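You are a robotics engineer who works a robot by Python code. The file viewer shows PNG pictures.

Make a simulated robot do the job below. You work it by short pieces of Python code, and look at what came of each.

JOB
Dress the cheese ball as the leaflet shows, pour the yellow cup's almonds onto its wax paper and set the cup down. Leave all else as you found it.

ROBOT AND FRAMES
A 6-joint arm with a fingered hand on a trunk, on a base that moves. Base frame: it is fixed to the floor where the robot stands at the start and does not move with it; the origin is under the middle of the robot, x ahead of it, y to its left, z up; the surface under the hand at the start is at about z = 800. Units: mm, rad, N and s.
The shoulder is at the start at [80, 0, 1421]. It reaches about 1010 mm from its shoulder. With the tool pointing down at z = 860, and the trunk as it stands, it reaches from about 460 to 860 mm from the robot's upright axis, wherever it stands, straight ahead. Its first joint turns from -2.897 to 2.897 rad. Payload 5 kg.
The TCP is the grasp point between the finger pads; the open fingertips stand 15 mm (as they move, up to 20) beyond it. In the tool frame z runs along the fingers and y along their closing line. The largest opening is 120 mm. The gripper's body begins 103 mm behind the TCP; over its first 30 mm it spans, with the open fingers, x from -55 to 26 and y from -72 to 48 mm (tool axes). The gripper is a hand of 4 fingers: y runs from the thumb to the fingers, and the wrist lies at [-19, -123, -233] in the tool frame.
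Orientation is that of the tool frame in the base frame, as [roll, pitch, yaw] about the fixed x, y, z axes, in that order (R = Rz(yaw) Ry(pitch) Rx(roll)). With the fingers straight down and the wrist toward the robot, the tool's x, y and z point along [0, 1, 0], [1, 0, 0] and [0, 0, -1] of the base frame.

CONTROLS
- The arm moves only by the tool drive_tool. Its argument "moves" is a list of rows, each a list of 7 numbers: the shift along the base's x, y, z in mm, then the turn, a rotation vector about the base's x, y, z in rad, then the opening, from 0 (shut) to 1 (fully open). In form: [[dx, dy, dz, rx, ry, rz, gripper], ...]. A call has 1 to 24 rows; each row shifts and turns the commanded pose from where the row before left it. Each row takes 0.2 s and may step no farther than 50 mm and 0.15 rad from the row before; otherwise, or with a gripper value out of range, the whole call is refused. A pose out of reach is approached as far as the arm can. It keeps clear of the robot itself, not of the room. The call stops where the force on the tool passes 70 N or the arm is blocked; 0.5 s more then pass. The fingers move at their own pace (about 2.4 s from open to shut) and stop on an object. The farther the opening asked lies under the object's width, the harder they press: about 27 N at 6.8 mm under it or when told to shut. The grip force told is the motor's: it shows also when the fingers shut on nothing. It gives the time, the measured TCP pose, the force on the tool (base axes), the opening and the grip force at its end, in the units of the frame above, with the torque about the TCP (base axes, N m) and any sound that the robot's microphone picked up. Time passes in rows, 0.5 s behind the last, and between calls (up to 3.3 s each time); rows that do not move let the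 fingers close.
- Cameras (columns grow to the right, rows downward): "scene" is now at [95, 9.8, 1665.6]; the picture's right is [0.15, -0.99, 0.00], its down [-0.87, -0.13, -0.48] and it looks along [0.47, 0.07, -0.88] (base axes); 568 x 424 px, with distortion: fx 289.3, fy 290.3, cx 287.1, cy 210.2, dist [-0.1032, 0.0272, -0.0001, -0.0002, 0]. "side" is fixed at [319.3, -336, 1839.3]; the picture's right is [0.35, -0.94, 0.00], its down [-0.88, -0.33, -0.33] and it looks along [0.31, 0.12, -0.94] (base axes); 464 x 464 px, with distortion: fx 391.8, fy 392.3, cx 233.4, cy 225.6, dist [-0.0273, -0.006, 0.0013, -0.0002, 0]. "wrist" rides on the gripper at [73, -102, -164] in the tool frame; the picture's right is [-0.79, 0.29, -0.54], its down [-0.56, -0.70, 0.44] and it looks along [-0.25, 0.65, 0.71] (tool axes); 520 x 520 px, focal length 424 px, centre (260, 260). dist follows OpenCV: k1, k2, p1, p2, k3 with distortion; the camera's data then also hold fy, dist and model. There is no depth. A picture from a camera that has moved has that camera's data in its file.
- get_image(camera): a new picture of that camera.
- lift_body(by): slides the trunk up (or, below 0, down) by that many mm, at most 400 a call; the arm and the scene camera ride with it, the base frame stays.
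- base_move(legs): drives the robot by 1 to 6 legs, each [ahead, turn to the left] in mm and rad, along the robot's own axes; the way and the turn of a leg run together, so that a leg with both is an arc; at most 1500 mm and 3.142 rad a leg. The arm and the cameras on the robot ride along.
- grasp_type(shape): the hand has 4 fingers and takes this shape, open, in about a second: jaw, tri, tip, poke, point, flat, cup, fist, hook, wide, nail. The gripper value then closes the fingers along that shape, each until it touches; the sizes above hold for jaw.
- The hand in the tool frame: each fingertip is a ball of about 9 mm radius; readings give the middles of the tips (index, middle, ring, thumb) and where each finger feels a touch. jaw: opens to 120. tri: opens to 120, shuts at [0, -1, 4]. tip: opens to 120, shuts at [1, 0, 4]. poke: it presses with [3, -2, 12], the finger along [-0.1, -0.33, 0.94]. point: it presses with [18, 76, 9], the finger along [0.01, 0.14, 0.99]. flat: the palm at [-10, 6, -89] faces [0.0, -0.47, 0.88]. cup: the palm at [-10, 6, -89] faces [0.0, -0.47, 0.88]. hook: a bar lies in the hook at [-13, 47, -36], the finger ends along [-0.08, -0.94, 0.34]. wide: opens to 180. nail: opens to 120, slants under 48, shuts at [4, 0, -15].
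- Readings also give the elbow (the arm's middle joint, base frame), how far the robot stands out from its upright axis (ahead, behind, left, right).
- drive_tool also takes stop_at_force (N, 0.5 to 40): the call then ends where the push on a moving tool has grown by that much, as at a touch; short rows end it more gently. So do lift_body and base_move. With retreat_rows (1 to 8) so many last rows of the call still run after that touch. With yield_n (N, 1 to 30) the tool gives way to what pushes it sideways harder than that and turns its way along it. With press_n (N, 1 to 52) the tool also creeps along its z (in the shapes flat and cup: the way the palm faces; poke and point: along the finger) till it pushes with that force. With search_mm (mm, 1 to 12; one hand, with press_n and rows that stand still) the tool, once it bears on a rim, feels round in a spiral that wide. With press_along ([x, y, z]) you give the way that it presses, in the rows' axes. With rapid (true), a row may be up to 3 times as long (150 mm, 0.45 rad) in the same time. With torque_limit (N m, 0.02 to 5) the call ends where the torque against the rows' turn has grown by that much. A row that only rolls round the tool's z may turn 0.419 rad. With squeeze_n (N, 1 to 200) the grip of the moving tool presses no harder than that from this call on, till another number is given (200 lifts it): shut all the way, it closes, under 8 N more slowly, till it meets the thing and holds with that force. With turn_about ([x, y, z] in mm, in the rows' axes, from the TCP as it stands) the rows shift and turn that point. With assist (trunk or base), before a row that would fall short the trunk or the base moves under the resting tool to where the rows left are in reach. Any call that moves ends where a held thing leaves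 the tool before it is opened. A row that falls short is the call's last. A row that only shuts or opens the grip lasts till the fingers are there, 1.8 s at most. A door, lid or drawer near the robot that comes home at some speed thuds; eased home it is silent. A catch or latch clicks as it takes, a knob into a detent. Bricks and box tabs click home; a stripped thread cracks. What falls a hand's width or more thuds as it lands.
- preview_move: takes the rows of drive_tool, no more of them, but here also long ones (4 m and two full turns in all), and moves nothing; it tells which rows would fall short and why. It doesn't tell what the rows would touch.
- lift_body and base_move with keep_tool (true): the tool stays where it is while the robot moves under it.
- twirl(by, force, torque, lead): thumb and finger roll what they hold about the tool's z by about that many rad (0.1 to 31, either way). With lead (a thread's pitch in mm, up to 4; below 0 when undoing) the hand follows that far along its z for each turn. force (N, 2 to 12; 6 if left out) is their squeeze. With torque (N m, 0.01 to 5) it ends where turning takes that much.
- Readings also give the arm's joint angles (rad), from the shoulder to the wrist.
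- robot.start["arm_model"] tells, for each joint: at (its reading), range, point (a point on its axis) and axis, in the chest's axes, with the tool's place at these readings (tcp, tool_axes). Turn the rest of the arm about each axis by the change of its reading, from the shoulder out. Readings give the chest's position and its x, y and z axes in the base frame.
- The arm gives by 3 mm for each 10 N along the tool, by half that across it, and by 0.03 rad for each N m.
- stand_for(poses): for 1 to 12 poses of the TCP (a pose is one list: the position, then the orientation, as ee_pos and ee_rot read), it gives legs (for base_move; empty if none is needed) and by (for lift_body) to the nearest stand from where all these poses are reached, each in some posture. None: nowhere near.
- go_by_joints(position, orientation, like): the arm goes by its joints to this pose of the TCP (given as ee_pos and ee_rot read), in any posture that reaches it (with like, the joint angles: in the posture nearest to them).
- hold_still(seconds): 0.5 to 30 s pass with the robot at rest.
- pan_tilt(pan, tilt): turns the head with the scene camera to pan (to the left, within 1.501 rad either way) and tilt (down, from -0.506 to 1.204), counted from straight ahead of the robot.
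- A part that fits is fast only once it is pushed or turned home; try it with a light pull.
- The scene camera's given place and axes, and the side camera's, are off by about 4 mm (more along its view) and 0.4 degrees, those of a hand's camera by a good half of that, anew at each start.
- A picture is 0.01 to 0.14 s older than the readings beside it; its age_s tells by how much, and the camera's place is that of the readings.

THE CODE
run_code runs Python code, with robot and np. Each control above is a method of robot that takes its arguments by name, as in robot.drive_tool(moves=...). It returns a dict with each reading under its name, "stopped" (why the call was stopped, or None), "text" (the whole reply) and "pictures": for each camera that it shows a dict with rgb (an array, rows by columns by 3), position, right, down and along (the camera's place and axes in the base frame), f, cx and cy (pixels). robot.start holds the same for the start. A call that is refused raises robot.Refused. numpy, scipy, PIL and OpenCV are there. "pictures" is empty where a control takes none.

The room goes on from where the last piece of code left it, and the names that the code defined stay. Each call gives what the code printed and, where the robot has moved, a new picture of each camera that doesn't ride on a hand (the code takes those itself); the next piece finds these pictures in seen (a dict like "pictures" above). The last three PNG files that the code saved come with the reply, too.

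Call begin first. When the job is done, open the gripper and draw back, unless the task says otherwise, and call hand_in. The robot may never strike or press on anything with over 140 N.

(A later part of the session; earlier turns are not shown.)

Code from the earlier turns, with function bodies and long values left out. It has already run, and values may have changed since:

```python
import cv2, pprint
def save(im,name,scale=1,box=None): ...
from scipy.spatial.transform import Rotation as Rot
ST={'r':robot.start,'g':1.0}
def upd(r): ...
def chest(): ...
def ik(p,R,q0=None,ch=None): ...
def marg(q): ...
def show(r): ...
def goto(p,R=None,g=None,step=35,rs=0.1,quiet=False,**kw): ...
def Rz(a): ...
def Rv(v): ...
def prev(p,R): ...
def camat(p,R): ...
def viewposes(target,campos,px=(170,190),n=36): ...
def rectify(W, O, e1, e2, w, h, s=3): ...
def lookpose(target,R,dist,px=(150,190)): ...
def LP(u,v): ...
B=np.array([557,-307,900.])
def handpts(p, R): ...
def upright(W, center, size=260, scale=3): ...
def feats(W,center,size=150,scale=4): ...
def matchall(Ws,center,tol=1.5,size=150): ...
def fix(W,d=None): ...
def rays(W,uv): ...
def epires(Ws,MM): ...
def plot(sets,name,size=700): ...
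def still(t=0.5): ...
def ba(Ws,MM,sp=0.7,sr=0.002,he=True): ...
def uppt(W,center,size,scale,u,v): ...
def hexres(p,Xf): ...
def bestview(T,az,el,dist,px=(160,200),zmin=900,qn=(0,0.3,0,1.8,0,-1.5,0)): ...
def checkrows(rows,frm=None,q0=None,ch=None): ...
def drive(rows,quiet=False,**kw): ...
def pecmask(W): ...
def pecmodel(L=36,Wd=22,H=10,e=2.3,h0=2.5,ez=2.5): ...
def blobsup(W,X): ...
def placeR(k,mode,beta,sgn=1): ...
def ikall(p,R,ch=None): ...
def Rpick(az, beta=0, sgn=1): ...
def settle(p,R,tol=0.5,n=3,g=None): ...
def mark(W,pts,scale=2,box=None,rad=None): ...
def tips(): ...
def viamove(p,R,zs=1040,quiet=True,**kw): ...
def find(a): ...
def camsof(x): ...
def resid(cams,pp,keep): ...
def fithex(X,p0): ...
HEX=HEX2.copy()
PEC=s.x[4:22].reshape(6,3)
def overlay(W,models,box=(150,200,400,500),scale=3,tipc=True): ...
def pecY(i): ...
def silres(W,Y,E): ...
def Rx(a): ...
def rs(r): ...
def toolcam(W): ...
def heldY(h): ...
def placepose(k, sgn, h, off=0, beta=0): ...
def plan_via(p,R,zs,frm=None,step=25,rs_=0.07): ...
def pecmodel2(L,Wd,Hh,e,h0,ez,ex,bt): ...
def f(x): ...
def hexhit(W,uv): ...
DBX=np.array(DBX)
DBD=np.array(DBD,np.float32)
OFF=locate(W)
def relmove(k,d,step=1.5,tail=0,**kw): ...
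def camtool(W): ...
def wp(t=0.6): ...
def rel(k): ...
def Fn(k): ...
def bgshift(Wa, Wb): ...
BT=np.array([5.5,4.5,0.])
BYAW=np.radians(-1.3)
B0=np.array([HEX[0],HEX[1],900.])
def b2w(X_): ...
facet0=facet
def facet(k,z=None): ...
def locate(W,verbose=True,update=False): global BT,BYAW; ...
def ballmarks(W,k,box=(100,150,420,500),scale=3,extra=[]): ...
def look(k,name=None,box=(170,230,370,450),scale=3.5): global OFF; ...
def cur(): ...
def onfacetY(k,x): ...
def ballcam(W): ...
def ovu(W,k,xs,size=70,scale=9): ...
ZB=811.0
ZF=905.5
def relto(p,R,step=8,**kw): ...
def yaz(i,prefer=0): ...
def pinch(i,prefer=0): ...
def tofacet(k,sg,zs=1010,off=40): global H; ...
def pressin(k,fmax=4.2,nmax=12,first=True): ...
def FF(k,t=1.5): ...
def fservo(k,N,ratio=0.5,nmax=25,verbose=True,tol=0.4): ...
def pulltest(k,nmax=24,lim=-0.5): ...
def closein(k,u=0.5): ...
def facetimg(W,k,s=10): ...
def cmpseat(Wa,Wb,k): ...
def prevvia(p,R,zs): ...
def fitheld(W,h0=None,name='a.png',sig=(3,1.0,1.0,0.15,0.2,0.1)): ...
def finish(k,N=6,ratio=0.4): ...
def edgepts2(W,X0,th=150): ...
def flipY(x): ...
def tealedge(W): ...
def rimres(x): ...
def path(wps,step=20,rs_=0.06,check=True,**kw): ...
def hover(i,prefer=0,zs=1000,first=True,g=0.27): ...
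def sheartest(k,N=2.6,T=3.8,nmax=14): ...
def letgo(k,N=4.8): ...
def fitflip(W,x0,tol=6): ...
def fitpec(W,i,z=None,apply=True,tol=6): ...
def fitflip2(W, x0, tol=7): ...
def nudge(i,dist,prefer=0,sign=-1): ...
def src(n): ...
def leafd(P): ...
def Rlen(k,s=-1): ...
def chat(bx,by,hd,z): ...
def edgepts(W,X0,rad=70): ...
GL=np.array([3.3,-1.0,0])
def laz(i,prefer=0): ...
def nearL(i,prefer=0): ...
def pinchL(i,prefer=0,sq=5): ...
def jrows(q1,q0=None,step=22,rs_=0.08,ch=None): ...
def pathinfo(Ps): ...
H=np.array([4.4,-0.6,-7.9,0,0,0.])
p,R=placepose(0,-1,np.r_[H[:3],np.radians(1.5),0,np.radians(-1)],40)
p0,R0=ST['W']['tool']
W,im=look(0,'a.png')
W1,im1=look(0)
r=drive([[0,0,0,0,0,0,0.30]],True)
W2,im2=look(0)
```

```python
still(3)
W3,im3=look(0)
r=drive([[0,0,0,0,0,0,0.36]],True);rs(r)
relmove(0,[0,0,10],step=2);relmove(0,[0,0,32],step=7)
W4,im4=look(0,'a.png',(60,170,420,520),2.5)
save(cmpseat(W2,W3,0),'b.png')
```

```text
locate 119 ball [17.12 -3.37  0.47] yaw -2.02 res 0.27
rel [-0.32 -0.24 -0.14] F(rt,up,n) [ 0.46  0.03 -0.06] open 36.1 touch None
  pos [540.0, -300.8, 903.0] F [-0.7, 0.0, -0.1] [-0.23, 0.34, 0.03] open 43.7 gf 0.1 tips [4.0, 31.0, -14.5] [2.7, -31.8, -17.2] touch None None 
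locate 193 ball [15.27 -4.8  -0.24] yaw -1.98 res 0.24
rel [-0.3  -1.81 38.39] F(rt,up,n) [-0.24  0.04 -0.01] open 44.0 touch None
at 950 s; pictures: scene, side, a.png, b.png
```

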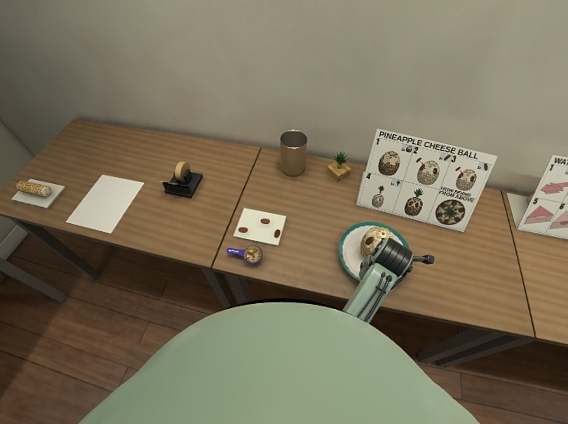

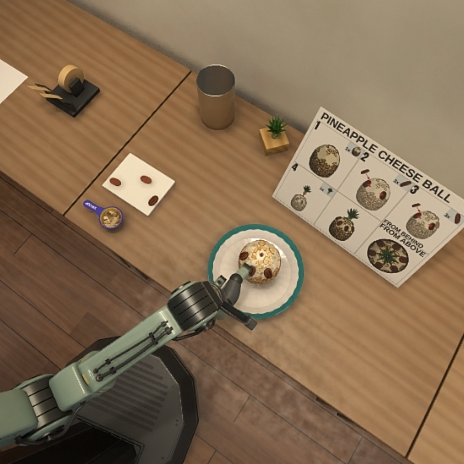

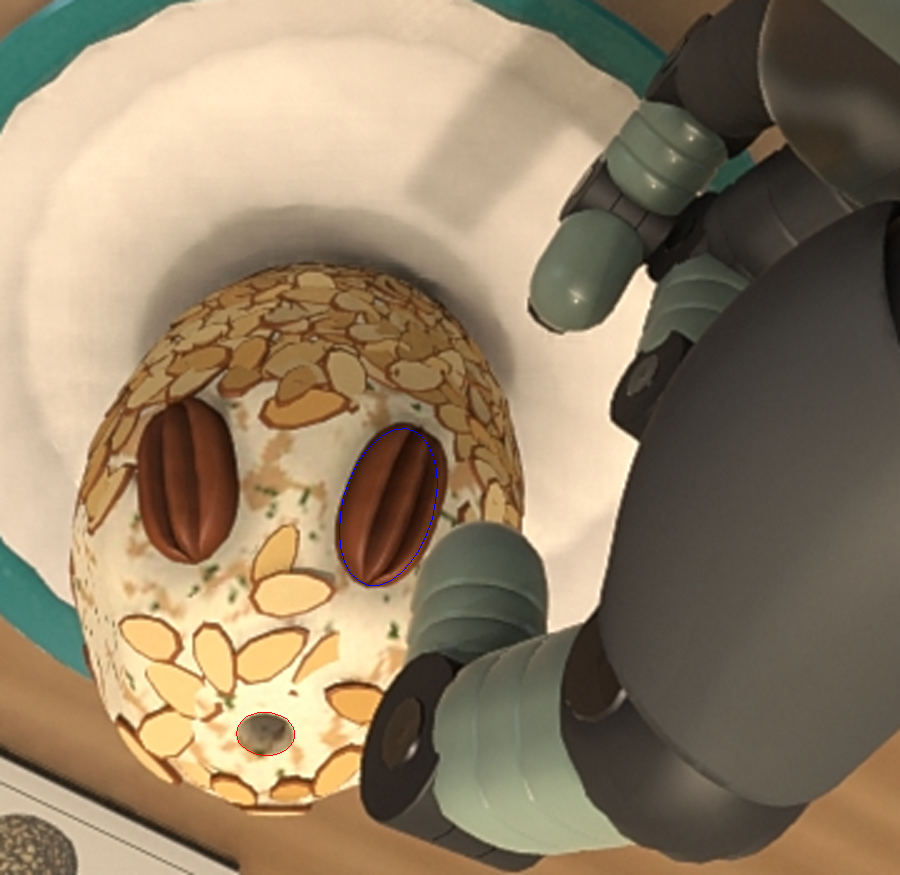

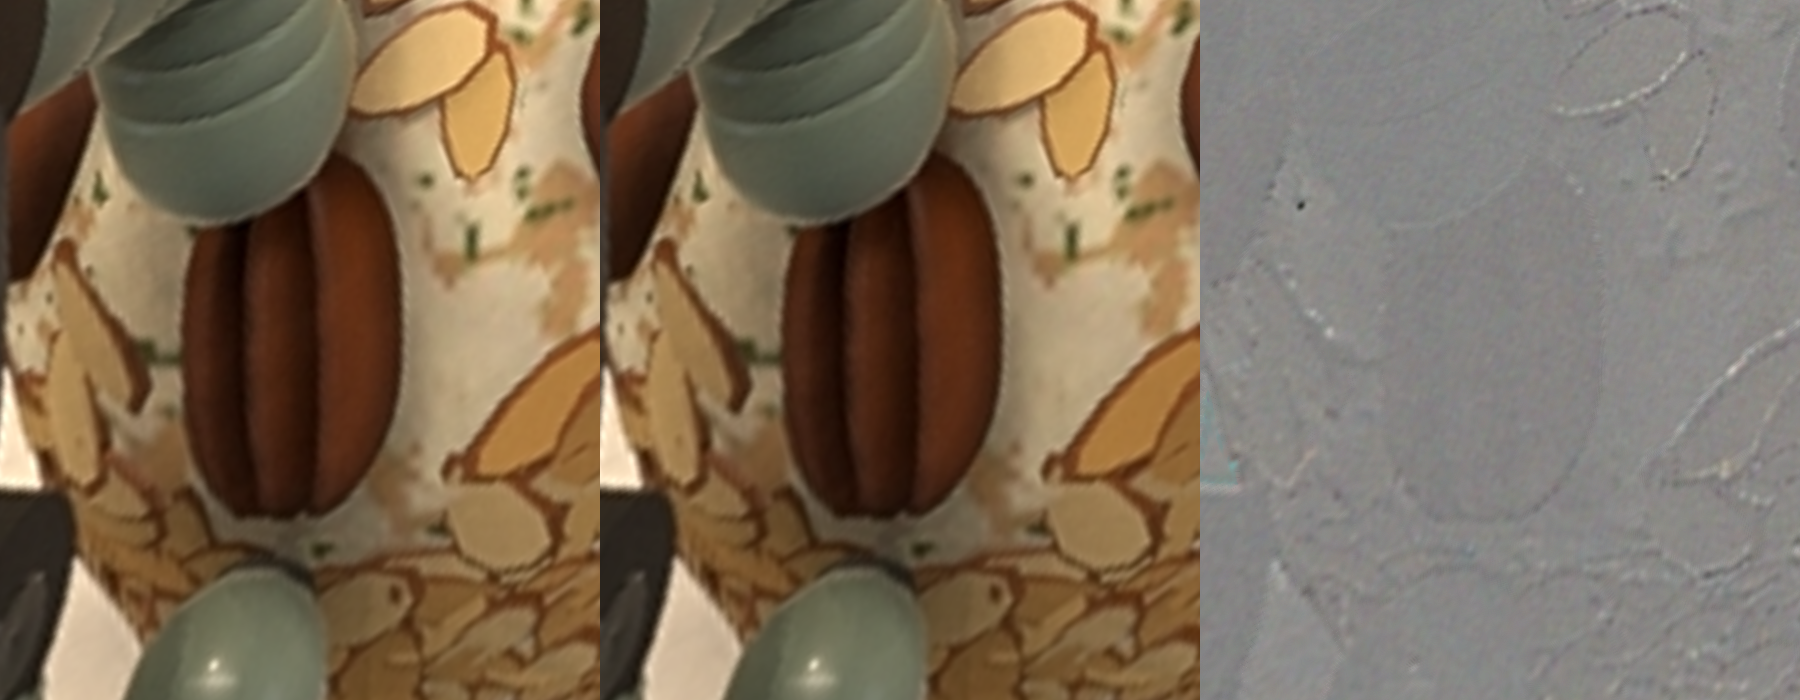

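```python
def jmove(p,R,qn=None,minz=930,verbose=True,**kw):
    q0=np.array(ST['r']['joint angles'])
    if qn is None:
        qs=ikall(p,R);qs=[q for q in qs if marg(q)>0.03]
        q=min(qs,key=lambda q:np.abs(q-q0).sum()+(5 if q[5]>0 else 0))
    else:
        q,e=ik(p,R,qn);assert e<1 and marg(q)>0.02,(q,e)
    rows,Ps=jrows(q)
    if verbose: print('q',q);pathinfo(Ps)
    HP=np.vstack([handpts(*P) for P in Ps])
    assert HP[:,2].min()>minz and leafd(HP).min()>45,'unsafe'
    return drive(rows,True,**kw)
p,R=cur()
r=path([(p+[0,0,85],R)],step=20);rs(r)
a,b,t=PEC[5];R=Rpick(laz(5))
r=jmove(np.array([a,b,990.])-R@GL,R);rs(r)
r=path([(np.array([a,b,ZB+30])-R@GL,R)],step=20);rs(r)
W=fix(wp());fitpec(W,5,tol=8);save(overlay(W,[pecY(5)],(100,180,420,520),2.5,False),'b.png');rs(ST['r'])
```

```text
pos [505.7, -290.0, 1006.1] F [0.1, -0.8, 0.0] None open 44.0 gf 0.0 tips [4.0, 31.0, -14.5] [2.7, -31.8, -17.2] touch None None 
q [-0.11  0.23  0.    1.87 -0.24 -1.5   0.35]
n 41 min z 971.0 leaf 260.0 tcp [[505.0, -290.0, 1005.0], [551.0, -247.0, 1008.0], [587.0, -197.0, 1008.0], [612.0, -143.0, 1005.0], [628.0, -91.0, 1000.0], [637.0, -43.0, 994.0], [642.0, -1.0, 991.0]]
  pos [646.6, 25.3, 990.9] F [0.6, -0.3, -0.2] None open 44.0 gf 0.1 tips [4.0, 31.0, -14.5] [2.7, -31.8, -17.2] touch None None 
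  pos [647.9, 26.0, 839.8] F [0.0, 0.3, 0.0] None open 44.0 gf 0.1 tips [4.0, 31.0, -14.5] [2.7, -31.8, -17.2] touch None None 
pec 5 [646.93  28.76 -18.08] d [ 1.4   0.26 -0.61] n 116 res 0.08 0.68
  pos [648.5, 25.8, 840.0] F [0.2, 0.2, 0.0] [0.24, -0.11, -0.04] open 44.0 gf 0.2 tips [4.0, 31.0, -14.5] [2.7, -31.8, -17.2] touch None None
at 963 s; pictures: scene, side, b.png
```

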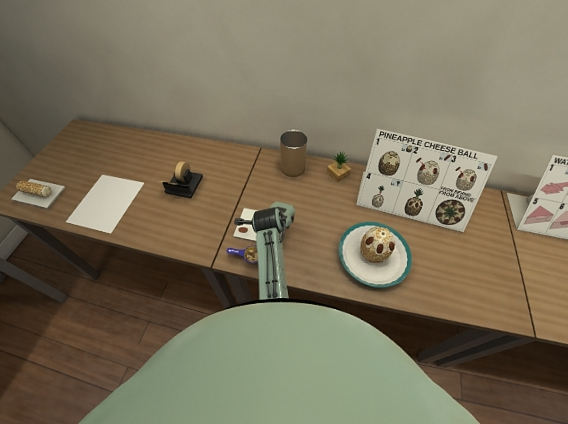

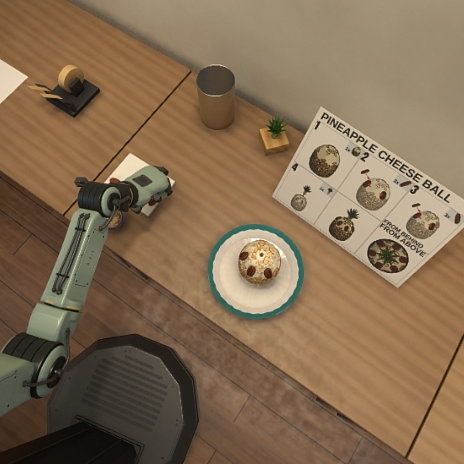

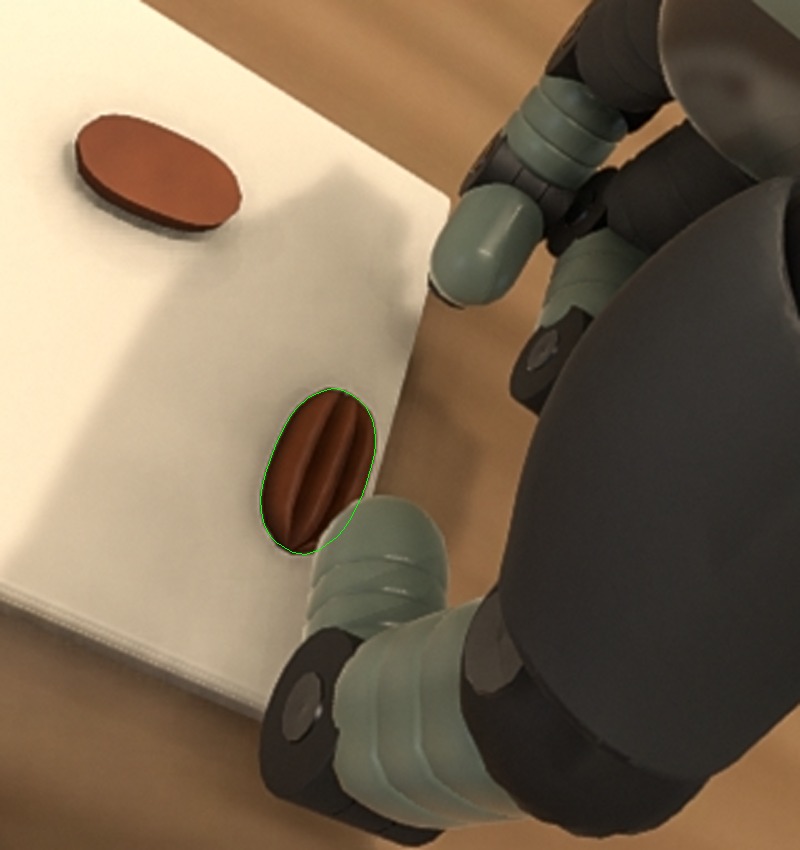

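```python
nearL(5);pinchL(5)
W=ST['W'];h=fitheld(fix(W),np.array([3.8,-1,-8,0,0,0.]),name='c.png',sig=(2,1,1,0.08,0.2,0.15))
```

```text
pec 5 [647.09  27.57 -17.28] d [ 0.17 -1.19  0.8 ] n 112 res 0.18 0.26
pecan in tool [ 5.41 -0.41  8.03] tips [4.0, 31.0, -14.5] [2.7, -31.8, -17.2]
  pos [647.0, 26.3, 806.2] F [1.0, -0.2, 3.9] [0.27, 0.26, 0.83] open 43.4 gf 0.0 tips [4.0, 31.0, -14.5] [2.7, -31.8, -17.2] touch [[6.7, 26.0, -6.4], None, None, None] None 
  pos [647.5, 25.9, 806.1] F [-0.9, 0.3, 2.8] [-0.7, 0.27, 3.35] open 30.0 gf 5.1 tips [3.6, 23.8, -15.5] [3.2, -25.5, -16.6] touch [[3.9, 16.8, -10.3], None, None, [2.0, -18.7, -10.8]] None 
  pos [647.1, 25.8, 822.4] F [0.2, -0.5, -0.1] None open 29.0 gf 5.1 tips [3.6, 23.8, -15.5] [3.2, -25.5, -16.6] touch [[1.6, 16.9, -7.9], None, None, [1.5, -18.3, -7.4]] None 
  pos [647.3, 25.7, 822.1] F [-0.4, -0.4, -0.3] [-0.08, 0.1, 0.08] open 29.0 gf 4.9 tips [3.6, 23.8, -15.5] [3.2, -25.5, -16.6] touch [[2.3, 16.3, -8.2], None, None, [1.1, -17.9, -6.9]] None 
held [ 3.38 -1.06 -7.99] [ 1.08 -2.29 -0.88] n 54 sd 0.08
at 972 s; pictures: scene, side, a.png, b.png, c.png
```

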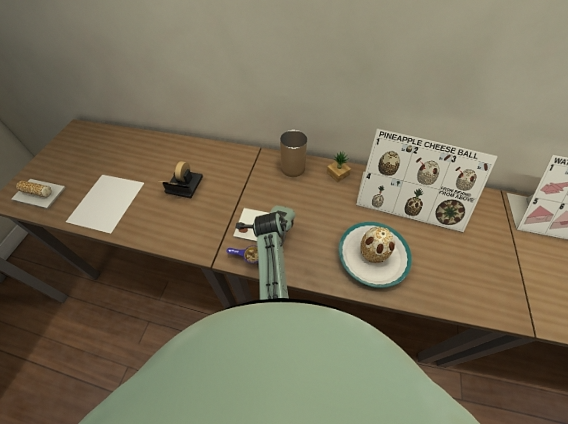

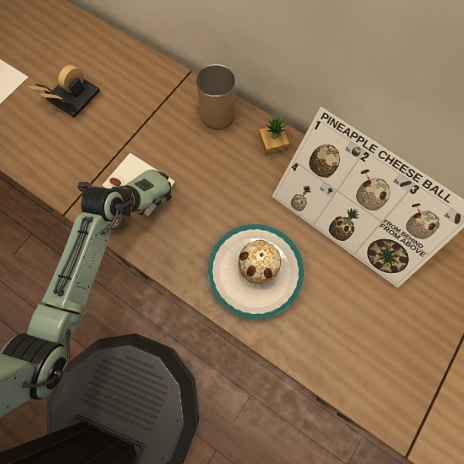

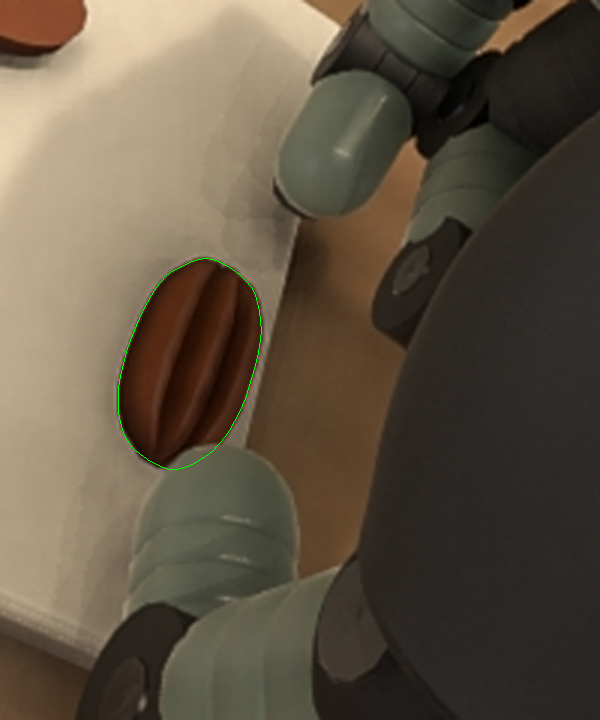

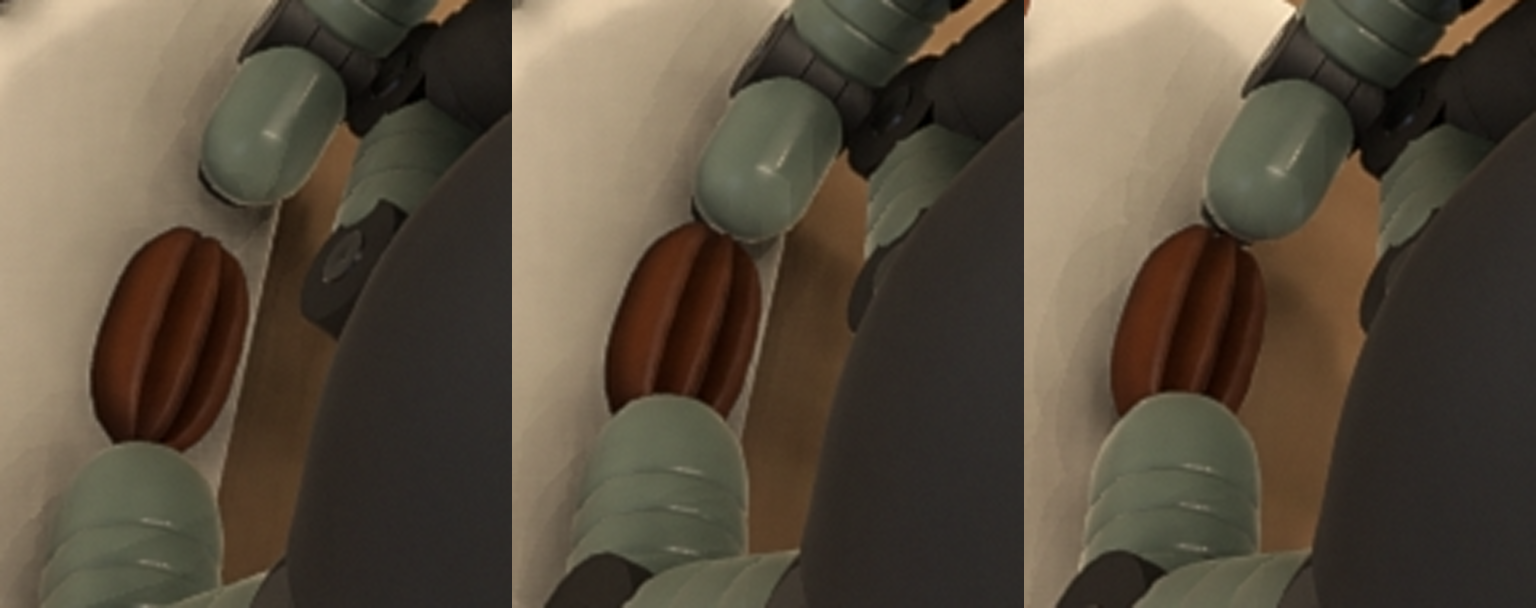

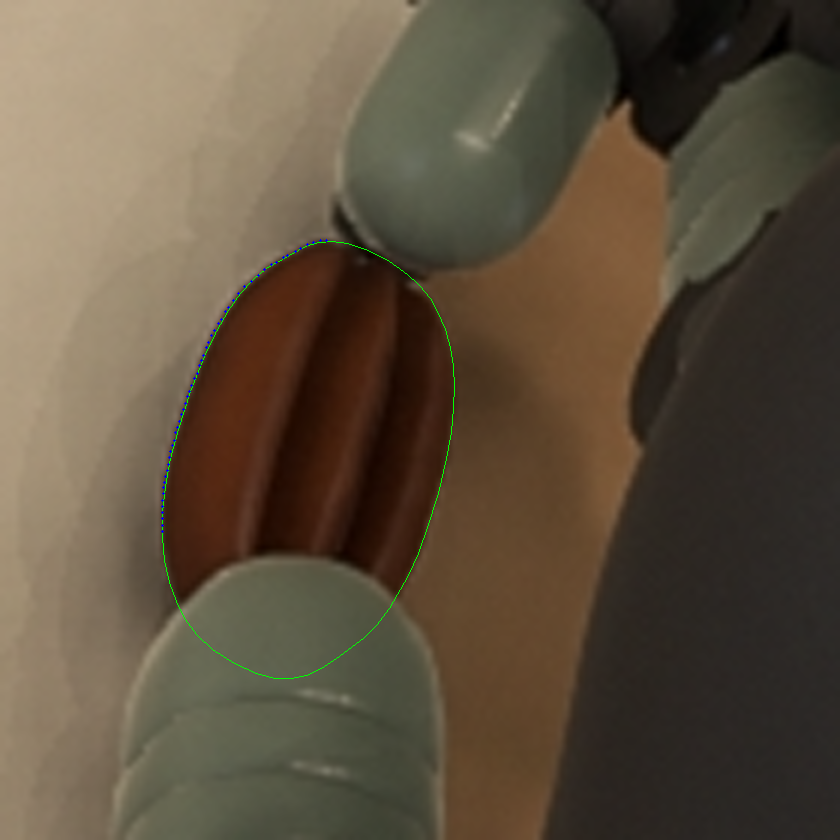

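```python
H=np.array([3.4,-1.1,-8.0,0,0,0.])
r=path([([640,0,1020.],None)],step=20);rs(r)
cp,cR=chest();print(cp)
for dz in (0,-20,-40,-60,-80):
    o=[]
    for off,up_ in ((0,0),(35,0),(35,50)):
        p,R=placepose(4,-1,H,off);q,e=ik(p+[0,0,up_],R,[0.3,0.8,0,0.76,-0.36,-1.75,-1.1],(cp+[0,0,dz],cR));o.append((round(e,1),round(marg(q),2),round(q[3],2)))
    print(dz,o)
```

```text
pos [640.7, -1.5, 1019.2] F [0.7, 0.2, -0.6] None open 29.0 gf 5.1 tips [3.6, 23.8, -15.5] [3.2, -25.5, -16.6] touch [[2.3, 17.1, -6.7], None, None, [0.5, -17.7, -6.9]] None 
[  -0.1   -0.4 1471.4]
0 [(np.float64(0.2), 0.17, np.float64(0.21)), (np.float64(3.4), 0.17, np.float64(0.21)), (np.float64(0.0), 0.29, np.float64(0.61))]
-20 [(np.float64(0.0), 0.42, np.float64(0.51)), (np.float64(0.0), 0.35, np.float64(0.38)), (np.float64(0.0), 0.22, np.float64(0.7))]
-40 [(np.float64(0.0), 0.33, np.float64(0.64)), (np.float64(0.0), 0.33, np.float64(0.55)), (np.float64(0.0), 0.16, np.float64(0.77))]
-60 [(np.float64(0.0), 0.26, np.float64(0.73)), (np.float64(0.0), 0.26, np.float64(0.65)), (np.float64(0.0), 0.11, np.float64(0.83))]
-80 [(np.float64(0.0), 0.2, np.float64(0.81)), (np.float64(0.0), 0.19, np.float64(0.73)), (np.float64(0.0), 0.06, np.float64(0.88))]
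at 974 s; pictures: scene, side
```

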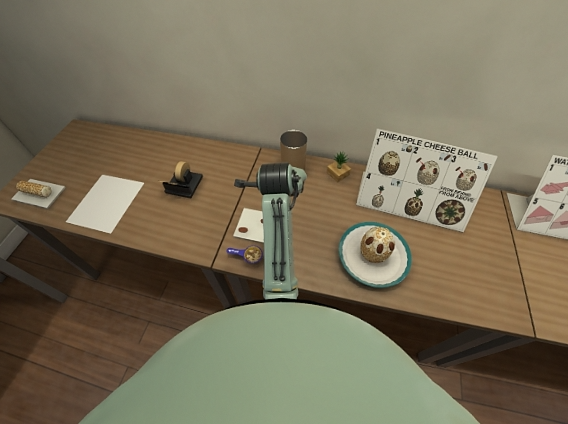

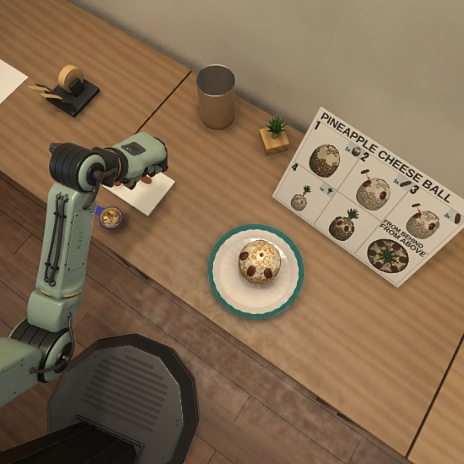

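```python
r=upd(robot.lift_body(by=-40));rs(r)
p,R=placepose(4,-1,H,38)
r=jmove(p+[0,0,50],R,qn=[0.3,0.8,0,0.76,-0.36,-1.75,-1.1],minz=900);rs(r)
r=path([(p,R)],step=12);rs(r)
W,im=look(4,'b.png',(60,170,420,520),2.5)
h=fitheld(W,H,sig=(2,1,1,0.08,0.2,0.15))
```

```text
pos [639.8, -2.1, 980.2] F [0.1, -0.2, -0.5] None open 28.9 gf 5.7 tips [3.6, 23.8, -15.5] [3.2, -24.4, -15.7] touch [[1.5, 16.5, -6.8], None, None, [0.3, -18.2, -7.2]] None 
q [ 0.27  0.89  0.    0.77 -0.36 -1.84 -1.11]
n 21 min z 919.0 leaf 152.0 tcp [[641.0, -2.0, 981.0], [654.0, -42.0, 957.0], [660.0, -83.0, 942.0], [660.0, -125.0, 936.0], [656.0, -166.0, 937.0], [647.0, -206.0, 945.0], [634.0, -244.0, 959.0]]
  pos [622.8, -268.8, 969.6] F [-0.4, -0.4, 0.0] None open 28.7 gf 5.0 tips [3.6, 23.8, -15.5] [2.2, -25.7, -16.9] touch [[2.3, 17.2, -7.2], None, None, [0.8, -18.4, -5.9]] None 
  pos [623.2, -268.6, 921.1] F [0.8, 0.0, 0.3] None open 28.7 gf 5.3 tips [3.6, 23.8, -15.5] [2.2, -25.7, -16.9] touch [[2.1, 17.3, -6.7], None, None, [0.6, -18.5, -7.0]] None 
locate 37 ball [15.82 -3.28  0.12] yaw -2.69 res 0.26
rel [ 1.92 -0.33 36.43] F(rt,up,n) [ 0.1  -0.23 -0.19] open 28.7 touch [[2.5, 17.5, -7.1], None, None, [1.1, -18.5, -6.8]]
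held [ 3.44 -1.05 -8.  ] [ 2.37 -0.95 -0.66] n 89 sd 0.14
at 981 s; pictures: scene, side, b.png, a.png
```

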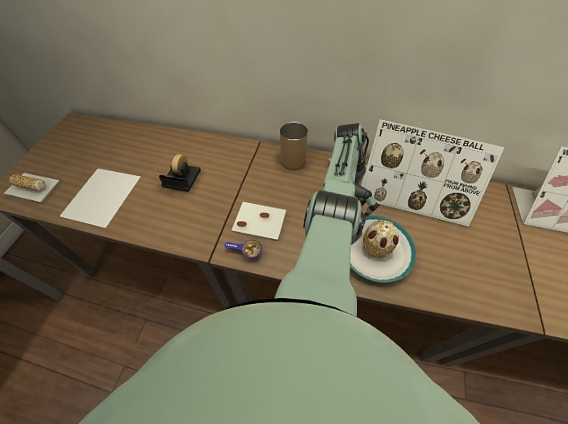

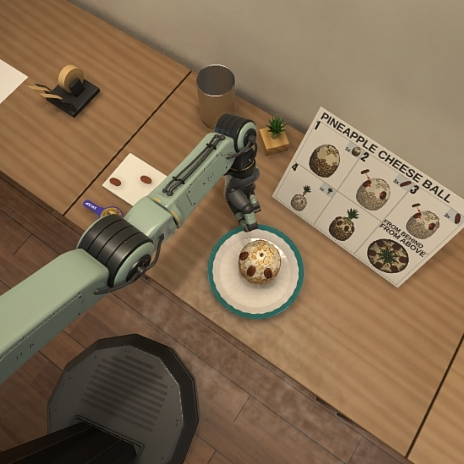

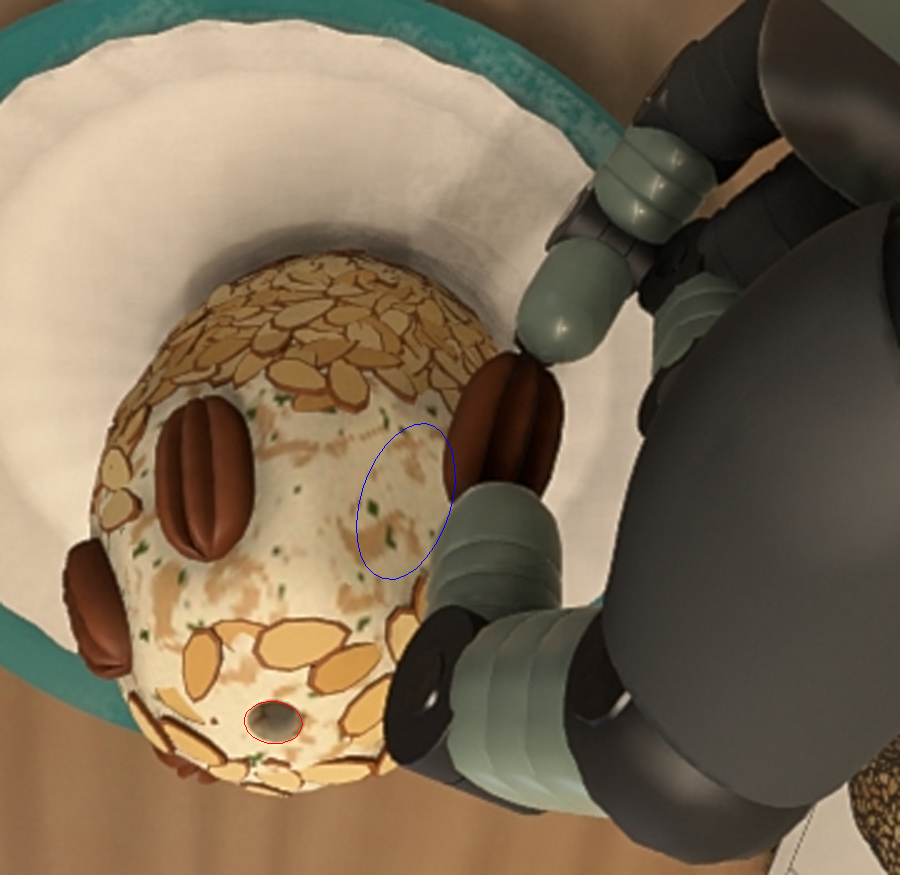

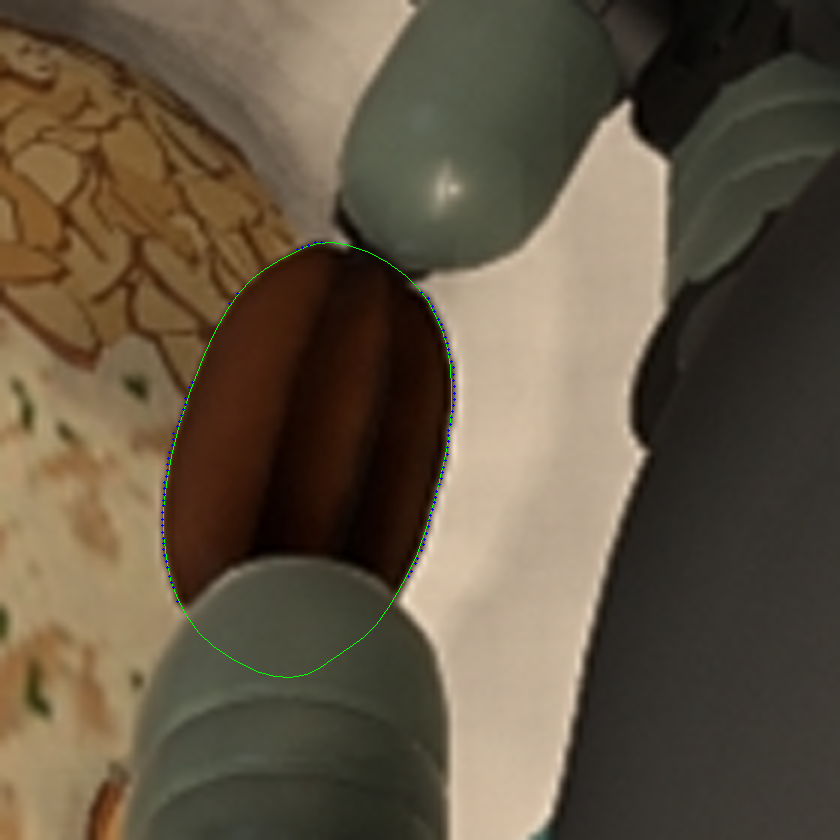

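```python
rr=np.linalg.norm(DBX[:,:2]-B0[:2],axis=1);zz=DBX[:,2]
az=np.arctan2(DBX[:,1]-B0[1],DBX[:,0]-B0[0]);dz_=np.abs(((az-HEX[2]+np.pi/6)%(np.pi/3))-np.pi/6)
im=np.full((600,600,3),255,np.uint8)
for r_,z_,d_ in zip(rr,zz,dz_):
    cv2.circle(im,(int(r_*4+20),int((945-z_)*4)),1,(255,0,0) if d_>0.35 else (0,0,255),-1)
save(im,'a.png')
for z0 in range(820,940,6):
    m=(np.abs(zz-z0)<3)&((dz_>0.4)|(z0<885)|(z0>924))
    if m.sum()>3: print(z0,m.sum(),np.percentile(rr[m],[25,50,75]))
```

```text
856 47 [53.77 54.16 54.65]
862 71 [54.5  54.62 54.94]
868 196 [53.71 54.03 54.47]
874 177 [53.   53.22 53.6 ]
880 238 [52.1  52.46 52.75]
886 86 [51.69 52.12 52.43]
892 95 [49.31 50.4  51.18]
898 130 [46.84 47.08 47.59]
904 79 [43.32 44.3  44.64]
910 149 [40.08 40.7  42.16]
916 241 [35.53 36.37 37.92]
922 74 [31.14 33.39 34.04]
928 625 [22.59 23.97 25.98]
934 332 [ 9.24 12.34 14.91]
at 981 s; pictures: a.png
```

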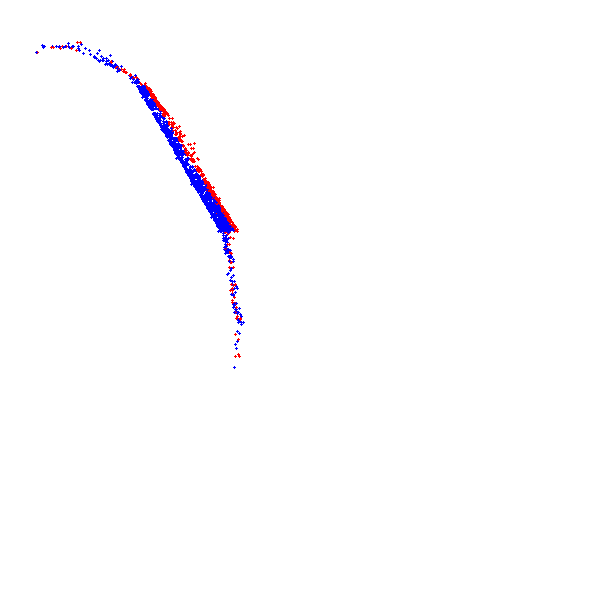

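```python
PZ=np.array([830,845,856,862,868,874,880,886,892,898,904,910,916,922,926,928,931,933,933.7]);PR=np.array([49,53,54.3,54.6,54.1,53.3,52.4,51.5,50,47.8,45.2,42.3,38.3,33,27.5,24,18,11,0.])
def w2b(X_): return (np.array(X_)-B0-BT)@Rz(BYAW)+B0
def inside(Xb):
    r_=np.linalg.norm(Xb[...,:2]-B0[:2],axis=-1);ok=(r_<np.interp(Xb[...,2],PZ,PR,left=0,right=0))
    for k in range(6):
        c,n,up,rt=facet0(k,ZF);ok&=((Xb-c)@n<0)
    return ok
def addview(W,stuck=(),show_=False):
    global DBX,DBD
    Wo=dict(W);Wo['position']=W['position']-OFF
    uv,de=feats(Wo,B+BT,150);d=rays(Wo,uv);o=Wo['position'];D=np.linalg.norm(B+BT-o)
    t=np.arange(D-75,D+40,0.1);Xb=w2b(o+d[:,None]*t[None,:,None]);ins=inside(Xb);hit=ins.any(1);i=ins.argmax(1)
    X_=Xb[np.arange(len(d)),i];depth=ins.sum(1)*0.1
    a=np.asarray(W['rgb'],float);bad=((a[...,0]-a[...,1])<3)&(a.mean(2)<150)&(np.abs(a[...,1]-a[...,2])<28)
    bad=cv2.morphologyEx(bad.astype(np.uint8),cv2.MORPH_OPEN,np.ones((7,7),np.uint8))
    pm=cv2.morphologyEx(pecmask(W),cv2.MORPH_OPEN,np.ones((7,7),np.uint8))
    bad=cv2.dilate(bad|pm,np.ones((11,11),np.uint8))
    ui=np.clip(np.round(uv).astype(int),0,519);ok=hit&(depth>45)&(bad[ui[:,1],ui[:,0]]==0)&(X_[:,2]>850)&(np.linalg.norm(X_[:,:2]-B0[:2],axis=1)>8)
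    DBX=np.vstack([DBX,X_[ok]]);DBD=np.vstack([DBD,de[ok]]);print('added',ok.sum())
    if show_: save(mark(Wo,b2w(X_[ok]),2.5,(60,170,420,520)),'c.png')
addview(W,show_=True)
p,R=placepose(4,-1,np.r_[H[:3],np.radians(1.5),0,np.radians(-0.7)],40)
p0,R0=ST['W']['tool'];print('rot err',np.degrees(Rot.from_matrix(R0.T@R).as_rotvec()))
relto(p0,R)
W,im=look(4)
im=closein(4,u=0.0);save(im,'a.png')
```

```text
added 721
rot err [-1.38  0.64  1.13]
locate 452 ball [16.75 -3.01  1.73] yaw -2.72 res 0.13
rel [ 2.08 -0.55 36.39] F(rt,up,n) [ 0.2  -0.27 -0.19] open 28.7 touch [[2.2, 17.1, -7.9], None, None, [0.1, -18.0, -6.4]]
locate 327 ball [15.67 -4.09  0.79] yaw -2.69 res 0.15
rel [-1.   -0.01 10.14] F(rt,up,n) [0.37 0.14 0.  ] open 28.7 touch [[1.8, 16.4, -7.3], None, None, [1.5, -17.8, -7.3]]
locate 276 ball [15.35 -3.38  0.18] yaw -2.73 res 0.18
rel [1.04 0.26 3.22] F(rt,up,n) [ 0.12  0.1  -0.  ] open 28.9 touch [[2.0, 16.8, -7.7], None, None, [1.1, -18.1, -7.6]]
locate 311 ball [15.89 -3.41  0.94] yaw -2.7 res 0.16
rel [-0.44 -0.15  3.55] F(rt,up,n) [-0.13  0.1   0.21] open 28.9 touch [[2.1, 16.5, -7.2], None, None, [0.6, -17.9, -7.2]]
locate 319 ball [17.54 -3.85  0.79] yaw -2.67 res 0.16
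rel [-0.08  0.11  0.51] F(rt,up,n) [ 0.21 -0.07  0.36] open 28.9 touch [[2.5, 16.8, -7.3], None, None, [0.4, -18.1, -7.1]]
at 989 s; pictures: scene, side, c.png, a.png
```

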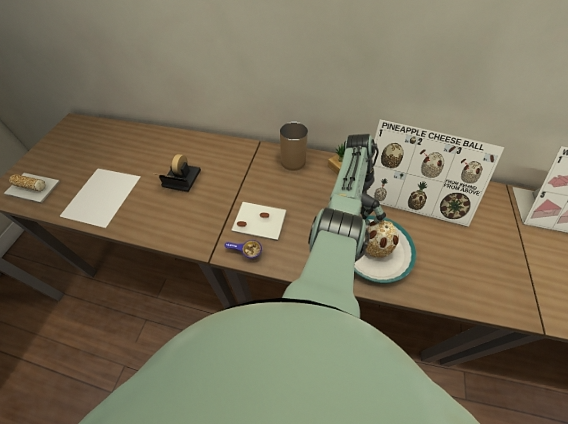

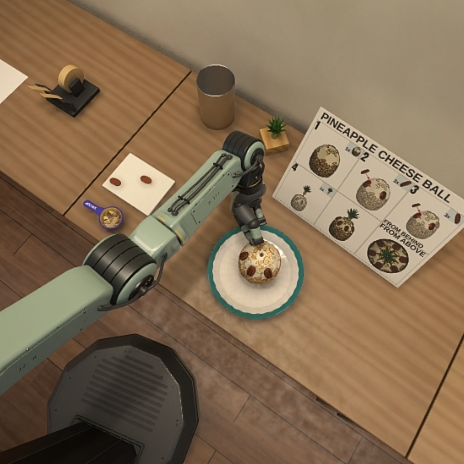

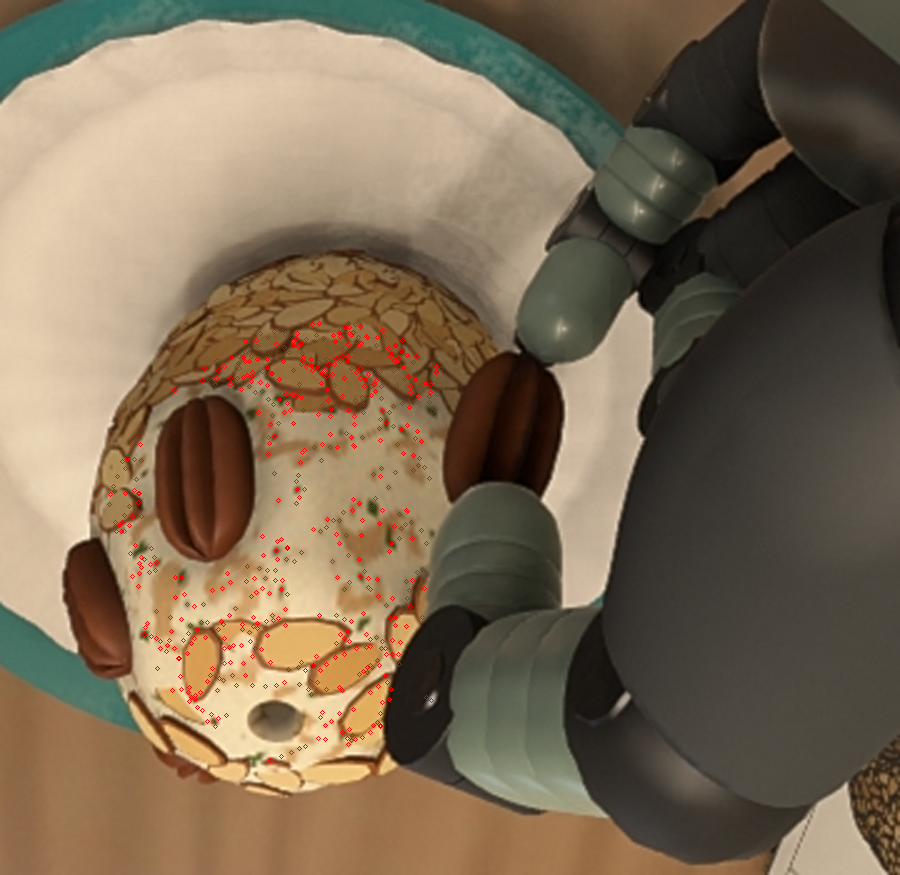

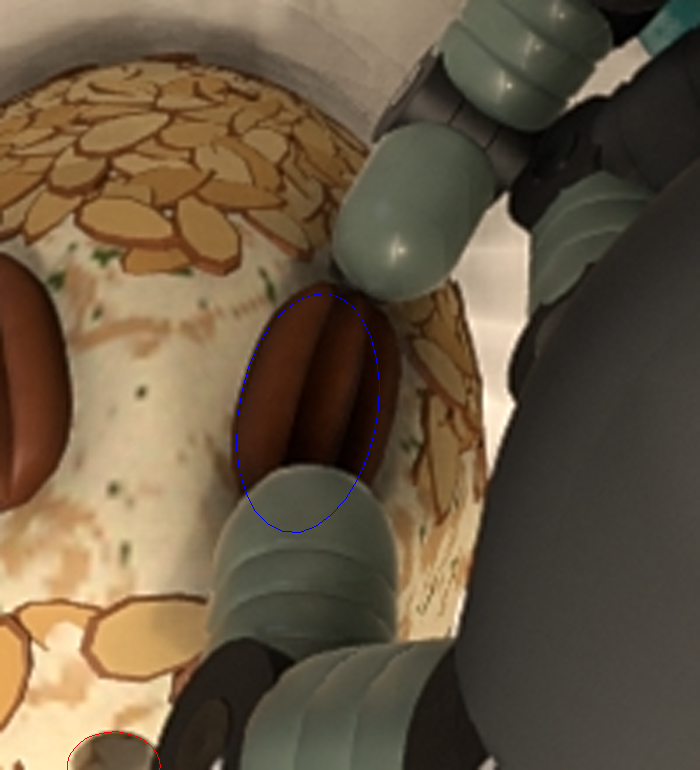

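```python
def stick(k,N=7.0):
    F=fservo(k,N,ratio=0.45,nmax=30)
    still(2)
    W1,im1=look(k);rs(ST['r'])
    if Fn(k)<4.5: print('too little force; not opening');save(im1,'a.png');return
    r=drive([[0,0,0,0,0,0,0.30]],True);rs(r)
    still(2)
    W2,im2=look(k);rs(ST['r'])
    save(np.hstack([im1,im2]),'a.png');save(cmpseat(W1,W2,k),'b.png')
stick(4)
```

```text
0 [ 0.   0.  -0.6] [-0.43 -0.19 -0.16] 28.9  []
1 [ 0.   0.  -0.6] [0.08 0.06 0.18] 28.9  []
2 [ 0.   0.  -0.6] [-0.16  0.1   0.05] 28.9  []
3 [ 0.   0.  -0.6] [-0.23  1.17  2.95] 28.8  []
4 [-0.03 -0.18 -0.45] [0.09 1.23 3.  ] 28.8  []
5 [ 0.01 -0.18 -0.45] [-0.04  1.19  2.98] 28.8  []
6 [-0.01 -0.18 -0.45] [-0.73  2.52  3.79] 28.8  []
7 [-0.11  0.03 -0.45] [-1.01  2.71  5.85] 28.9  []
8 [-0.15 -0.1  -0.45] [-0.91  2.45  5.46] 28.9  []
9 [-0.14 -0.15 -0.45] [0.78 2.46 5.68] 29.0  []
10 [ 0.12 -0.15 -0.45] [-1.09  4.46  7.31] 28.5  []
locate 310 ball [15.87 -3.13 -0.77] yaw -2.66 res 0.17
rel [-1.26 -0.09 -0.61] F(rt,up,n) [-0.92  4.25  6.76] open 28.5 touch [[2.9, 16.9, -8.5], None, None, [2.1, -18.6, -8.3]]
  pos [601.4, -292.3, 902.4] F [3.6, 2.2, 7.3] [3.34, 1.9, 7.06] open 28.5 gf 4.8 tips [4.4, 21.8, -15.0] [2.9, -25.3, -16.3] touch [[2.9, 16.9, -8.5], None, None, [2.1, -18.6, -8.3]] None 
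  pos [601.4, -292.4, 902.2] F [0.6, -0.5, 0.0] [0.22, -0.01, 0.34] open 36.0 gf 0.1 tips [3.9, 27.4, -15.3] [2.9, -30.0, -15.7] touch None None 
locate 308 ball [16.01 -3.12 -0.77] yaw -2.63 res 0.17
rel [-1.34 -0.18 -0.81] F(rt,up,n) [ 0.02 -0.11  0.02] open 36.0 touch None
  pos [601.5, -292.4, 902.2] F [-0.4, -0.6, 0.3] [0.04, 0.06, -0.09] open 36.0 gf 0.0 tips [3.9, 27.4, -15.3] [2.9, -30.0, -15.7] touch None None
at 1006 s; pictures: scene, side, a.png, b.png
```

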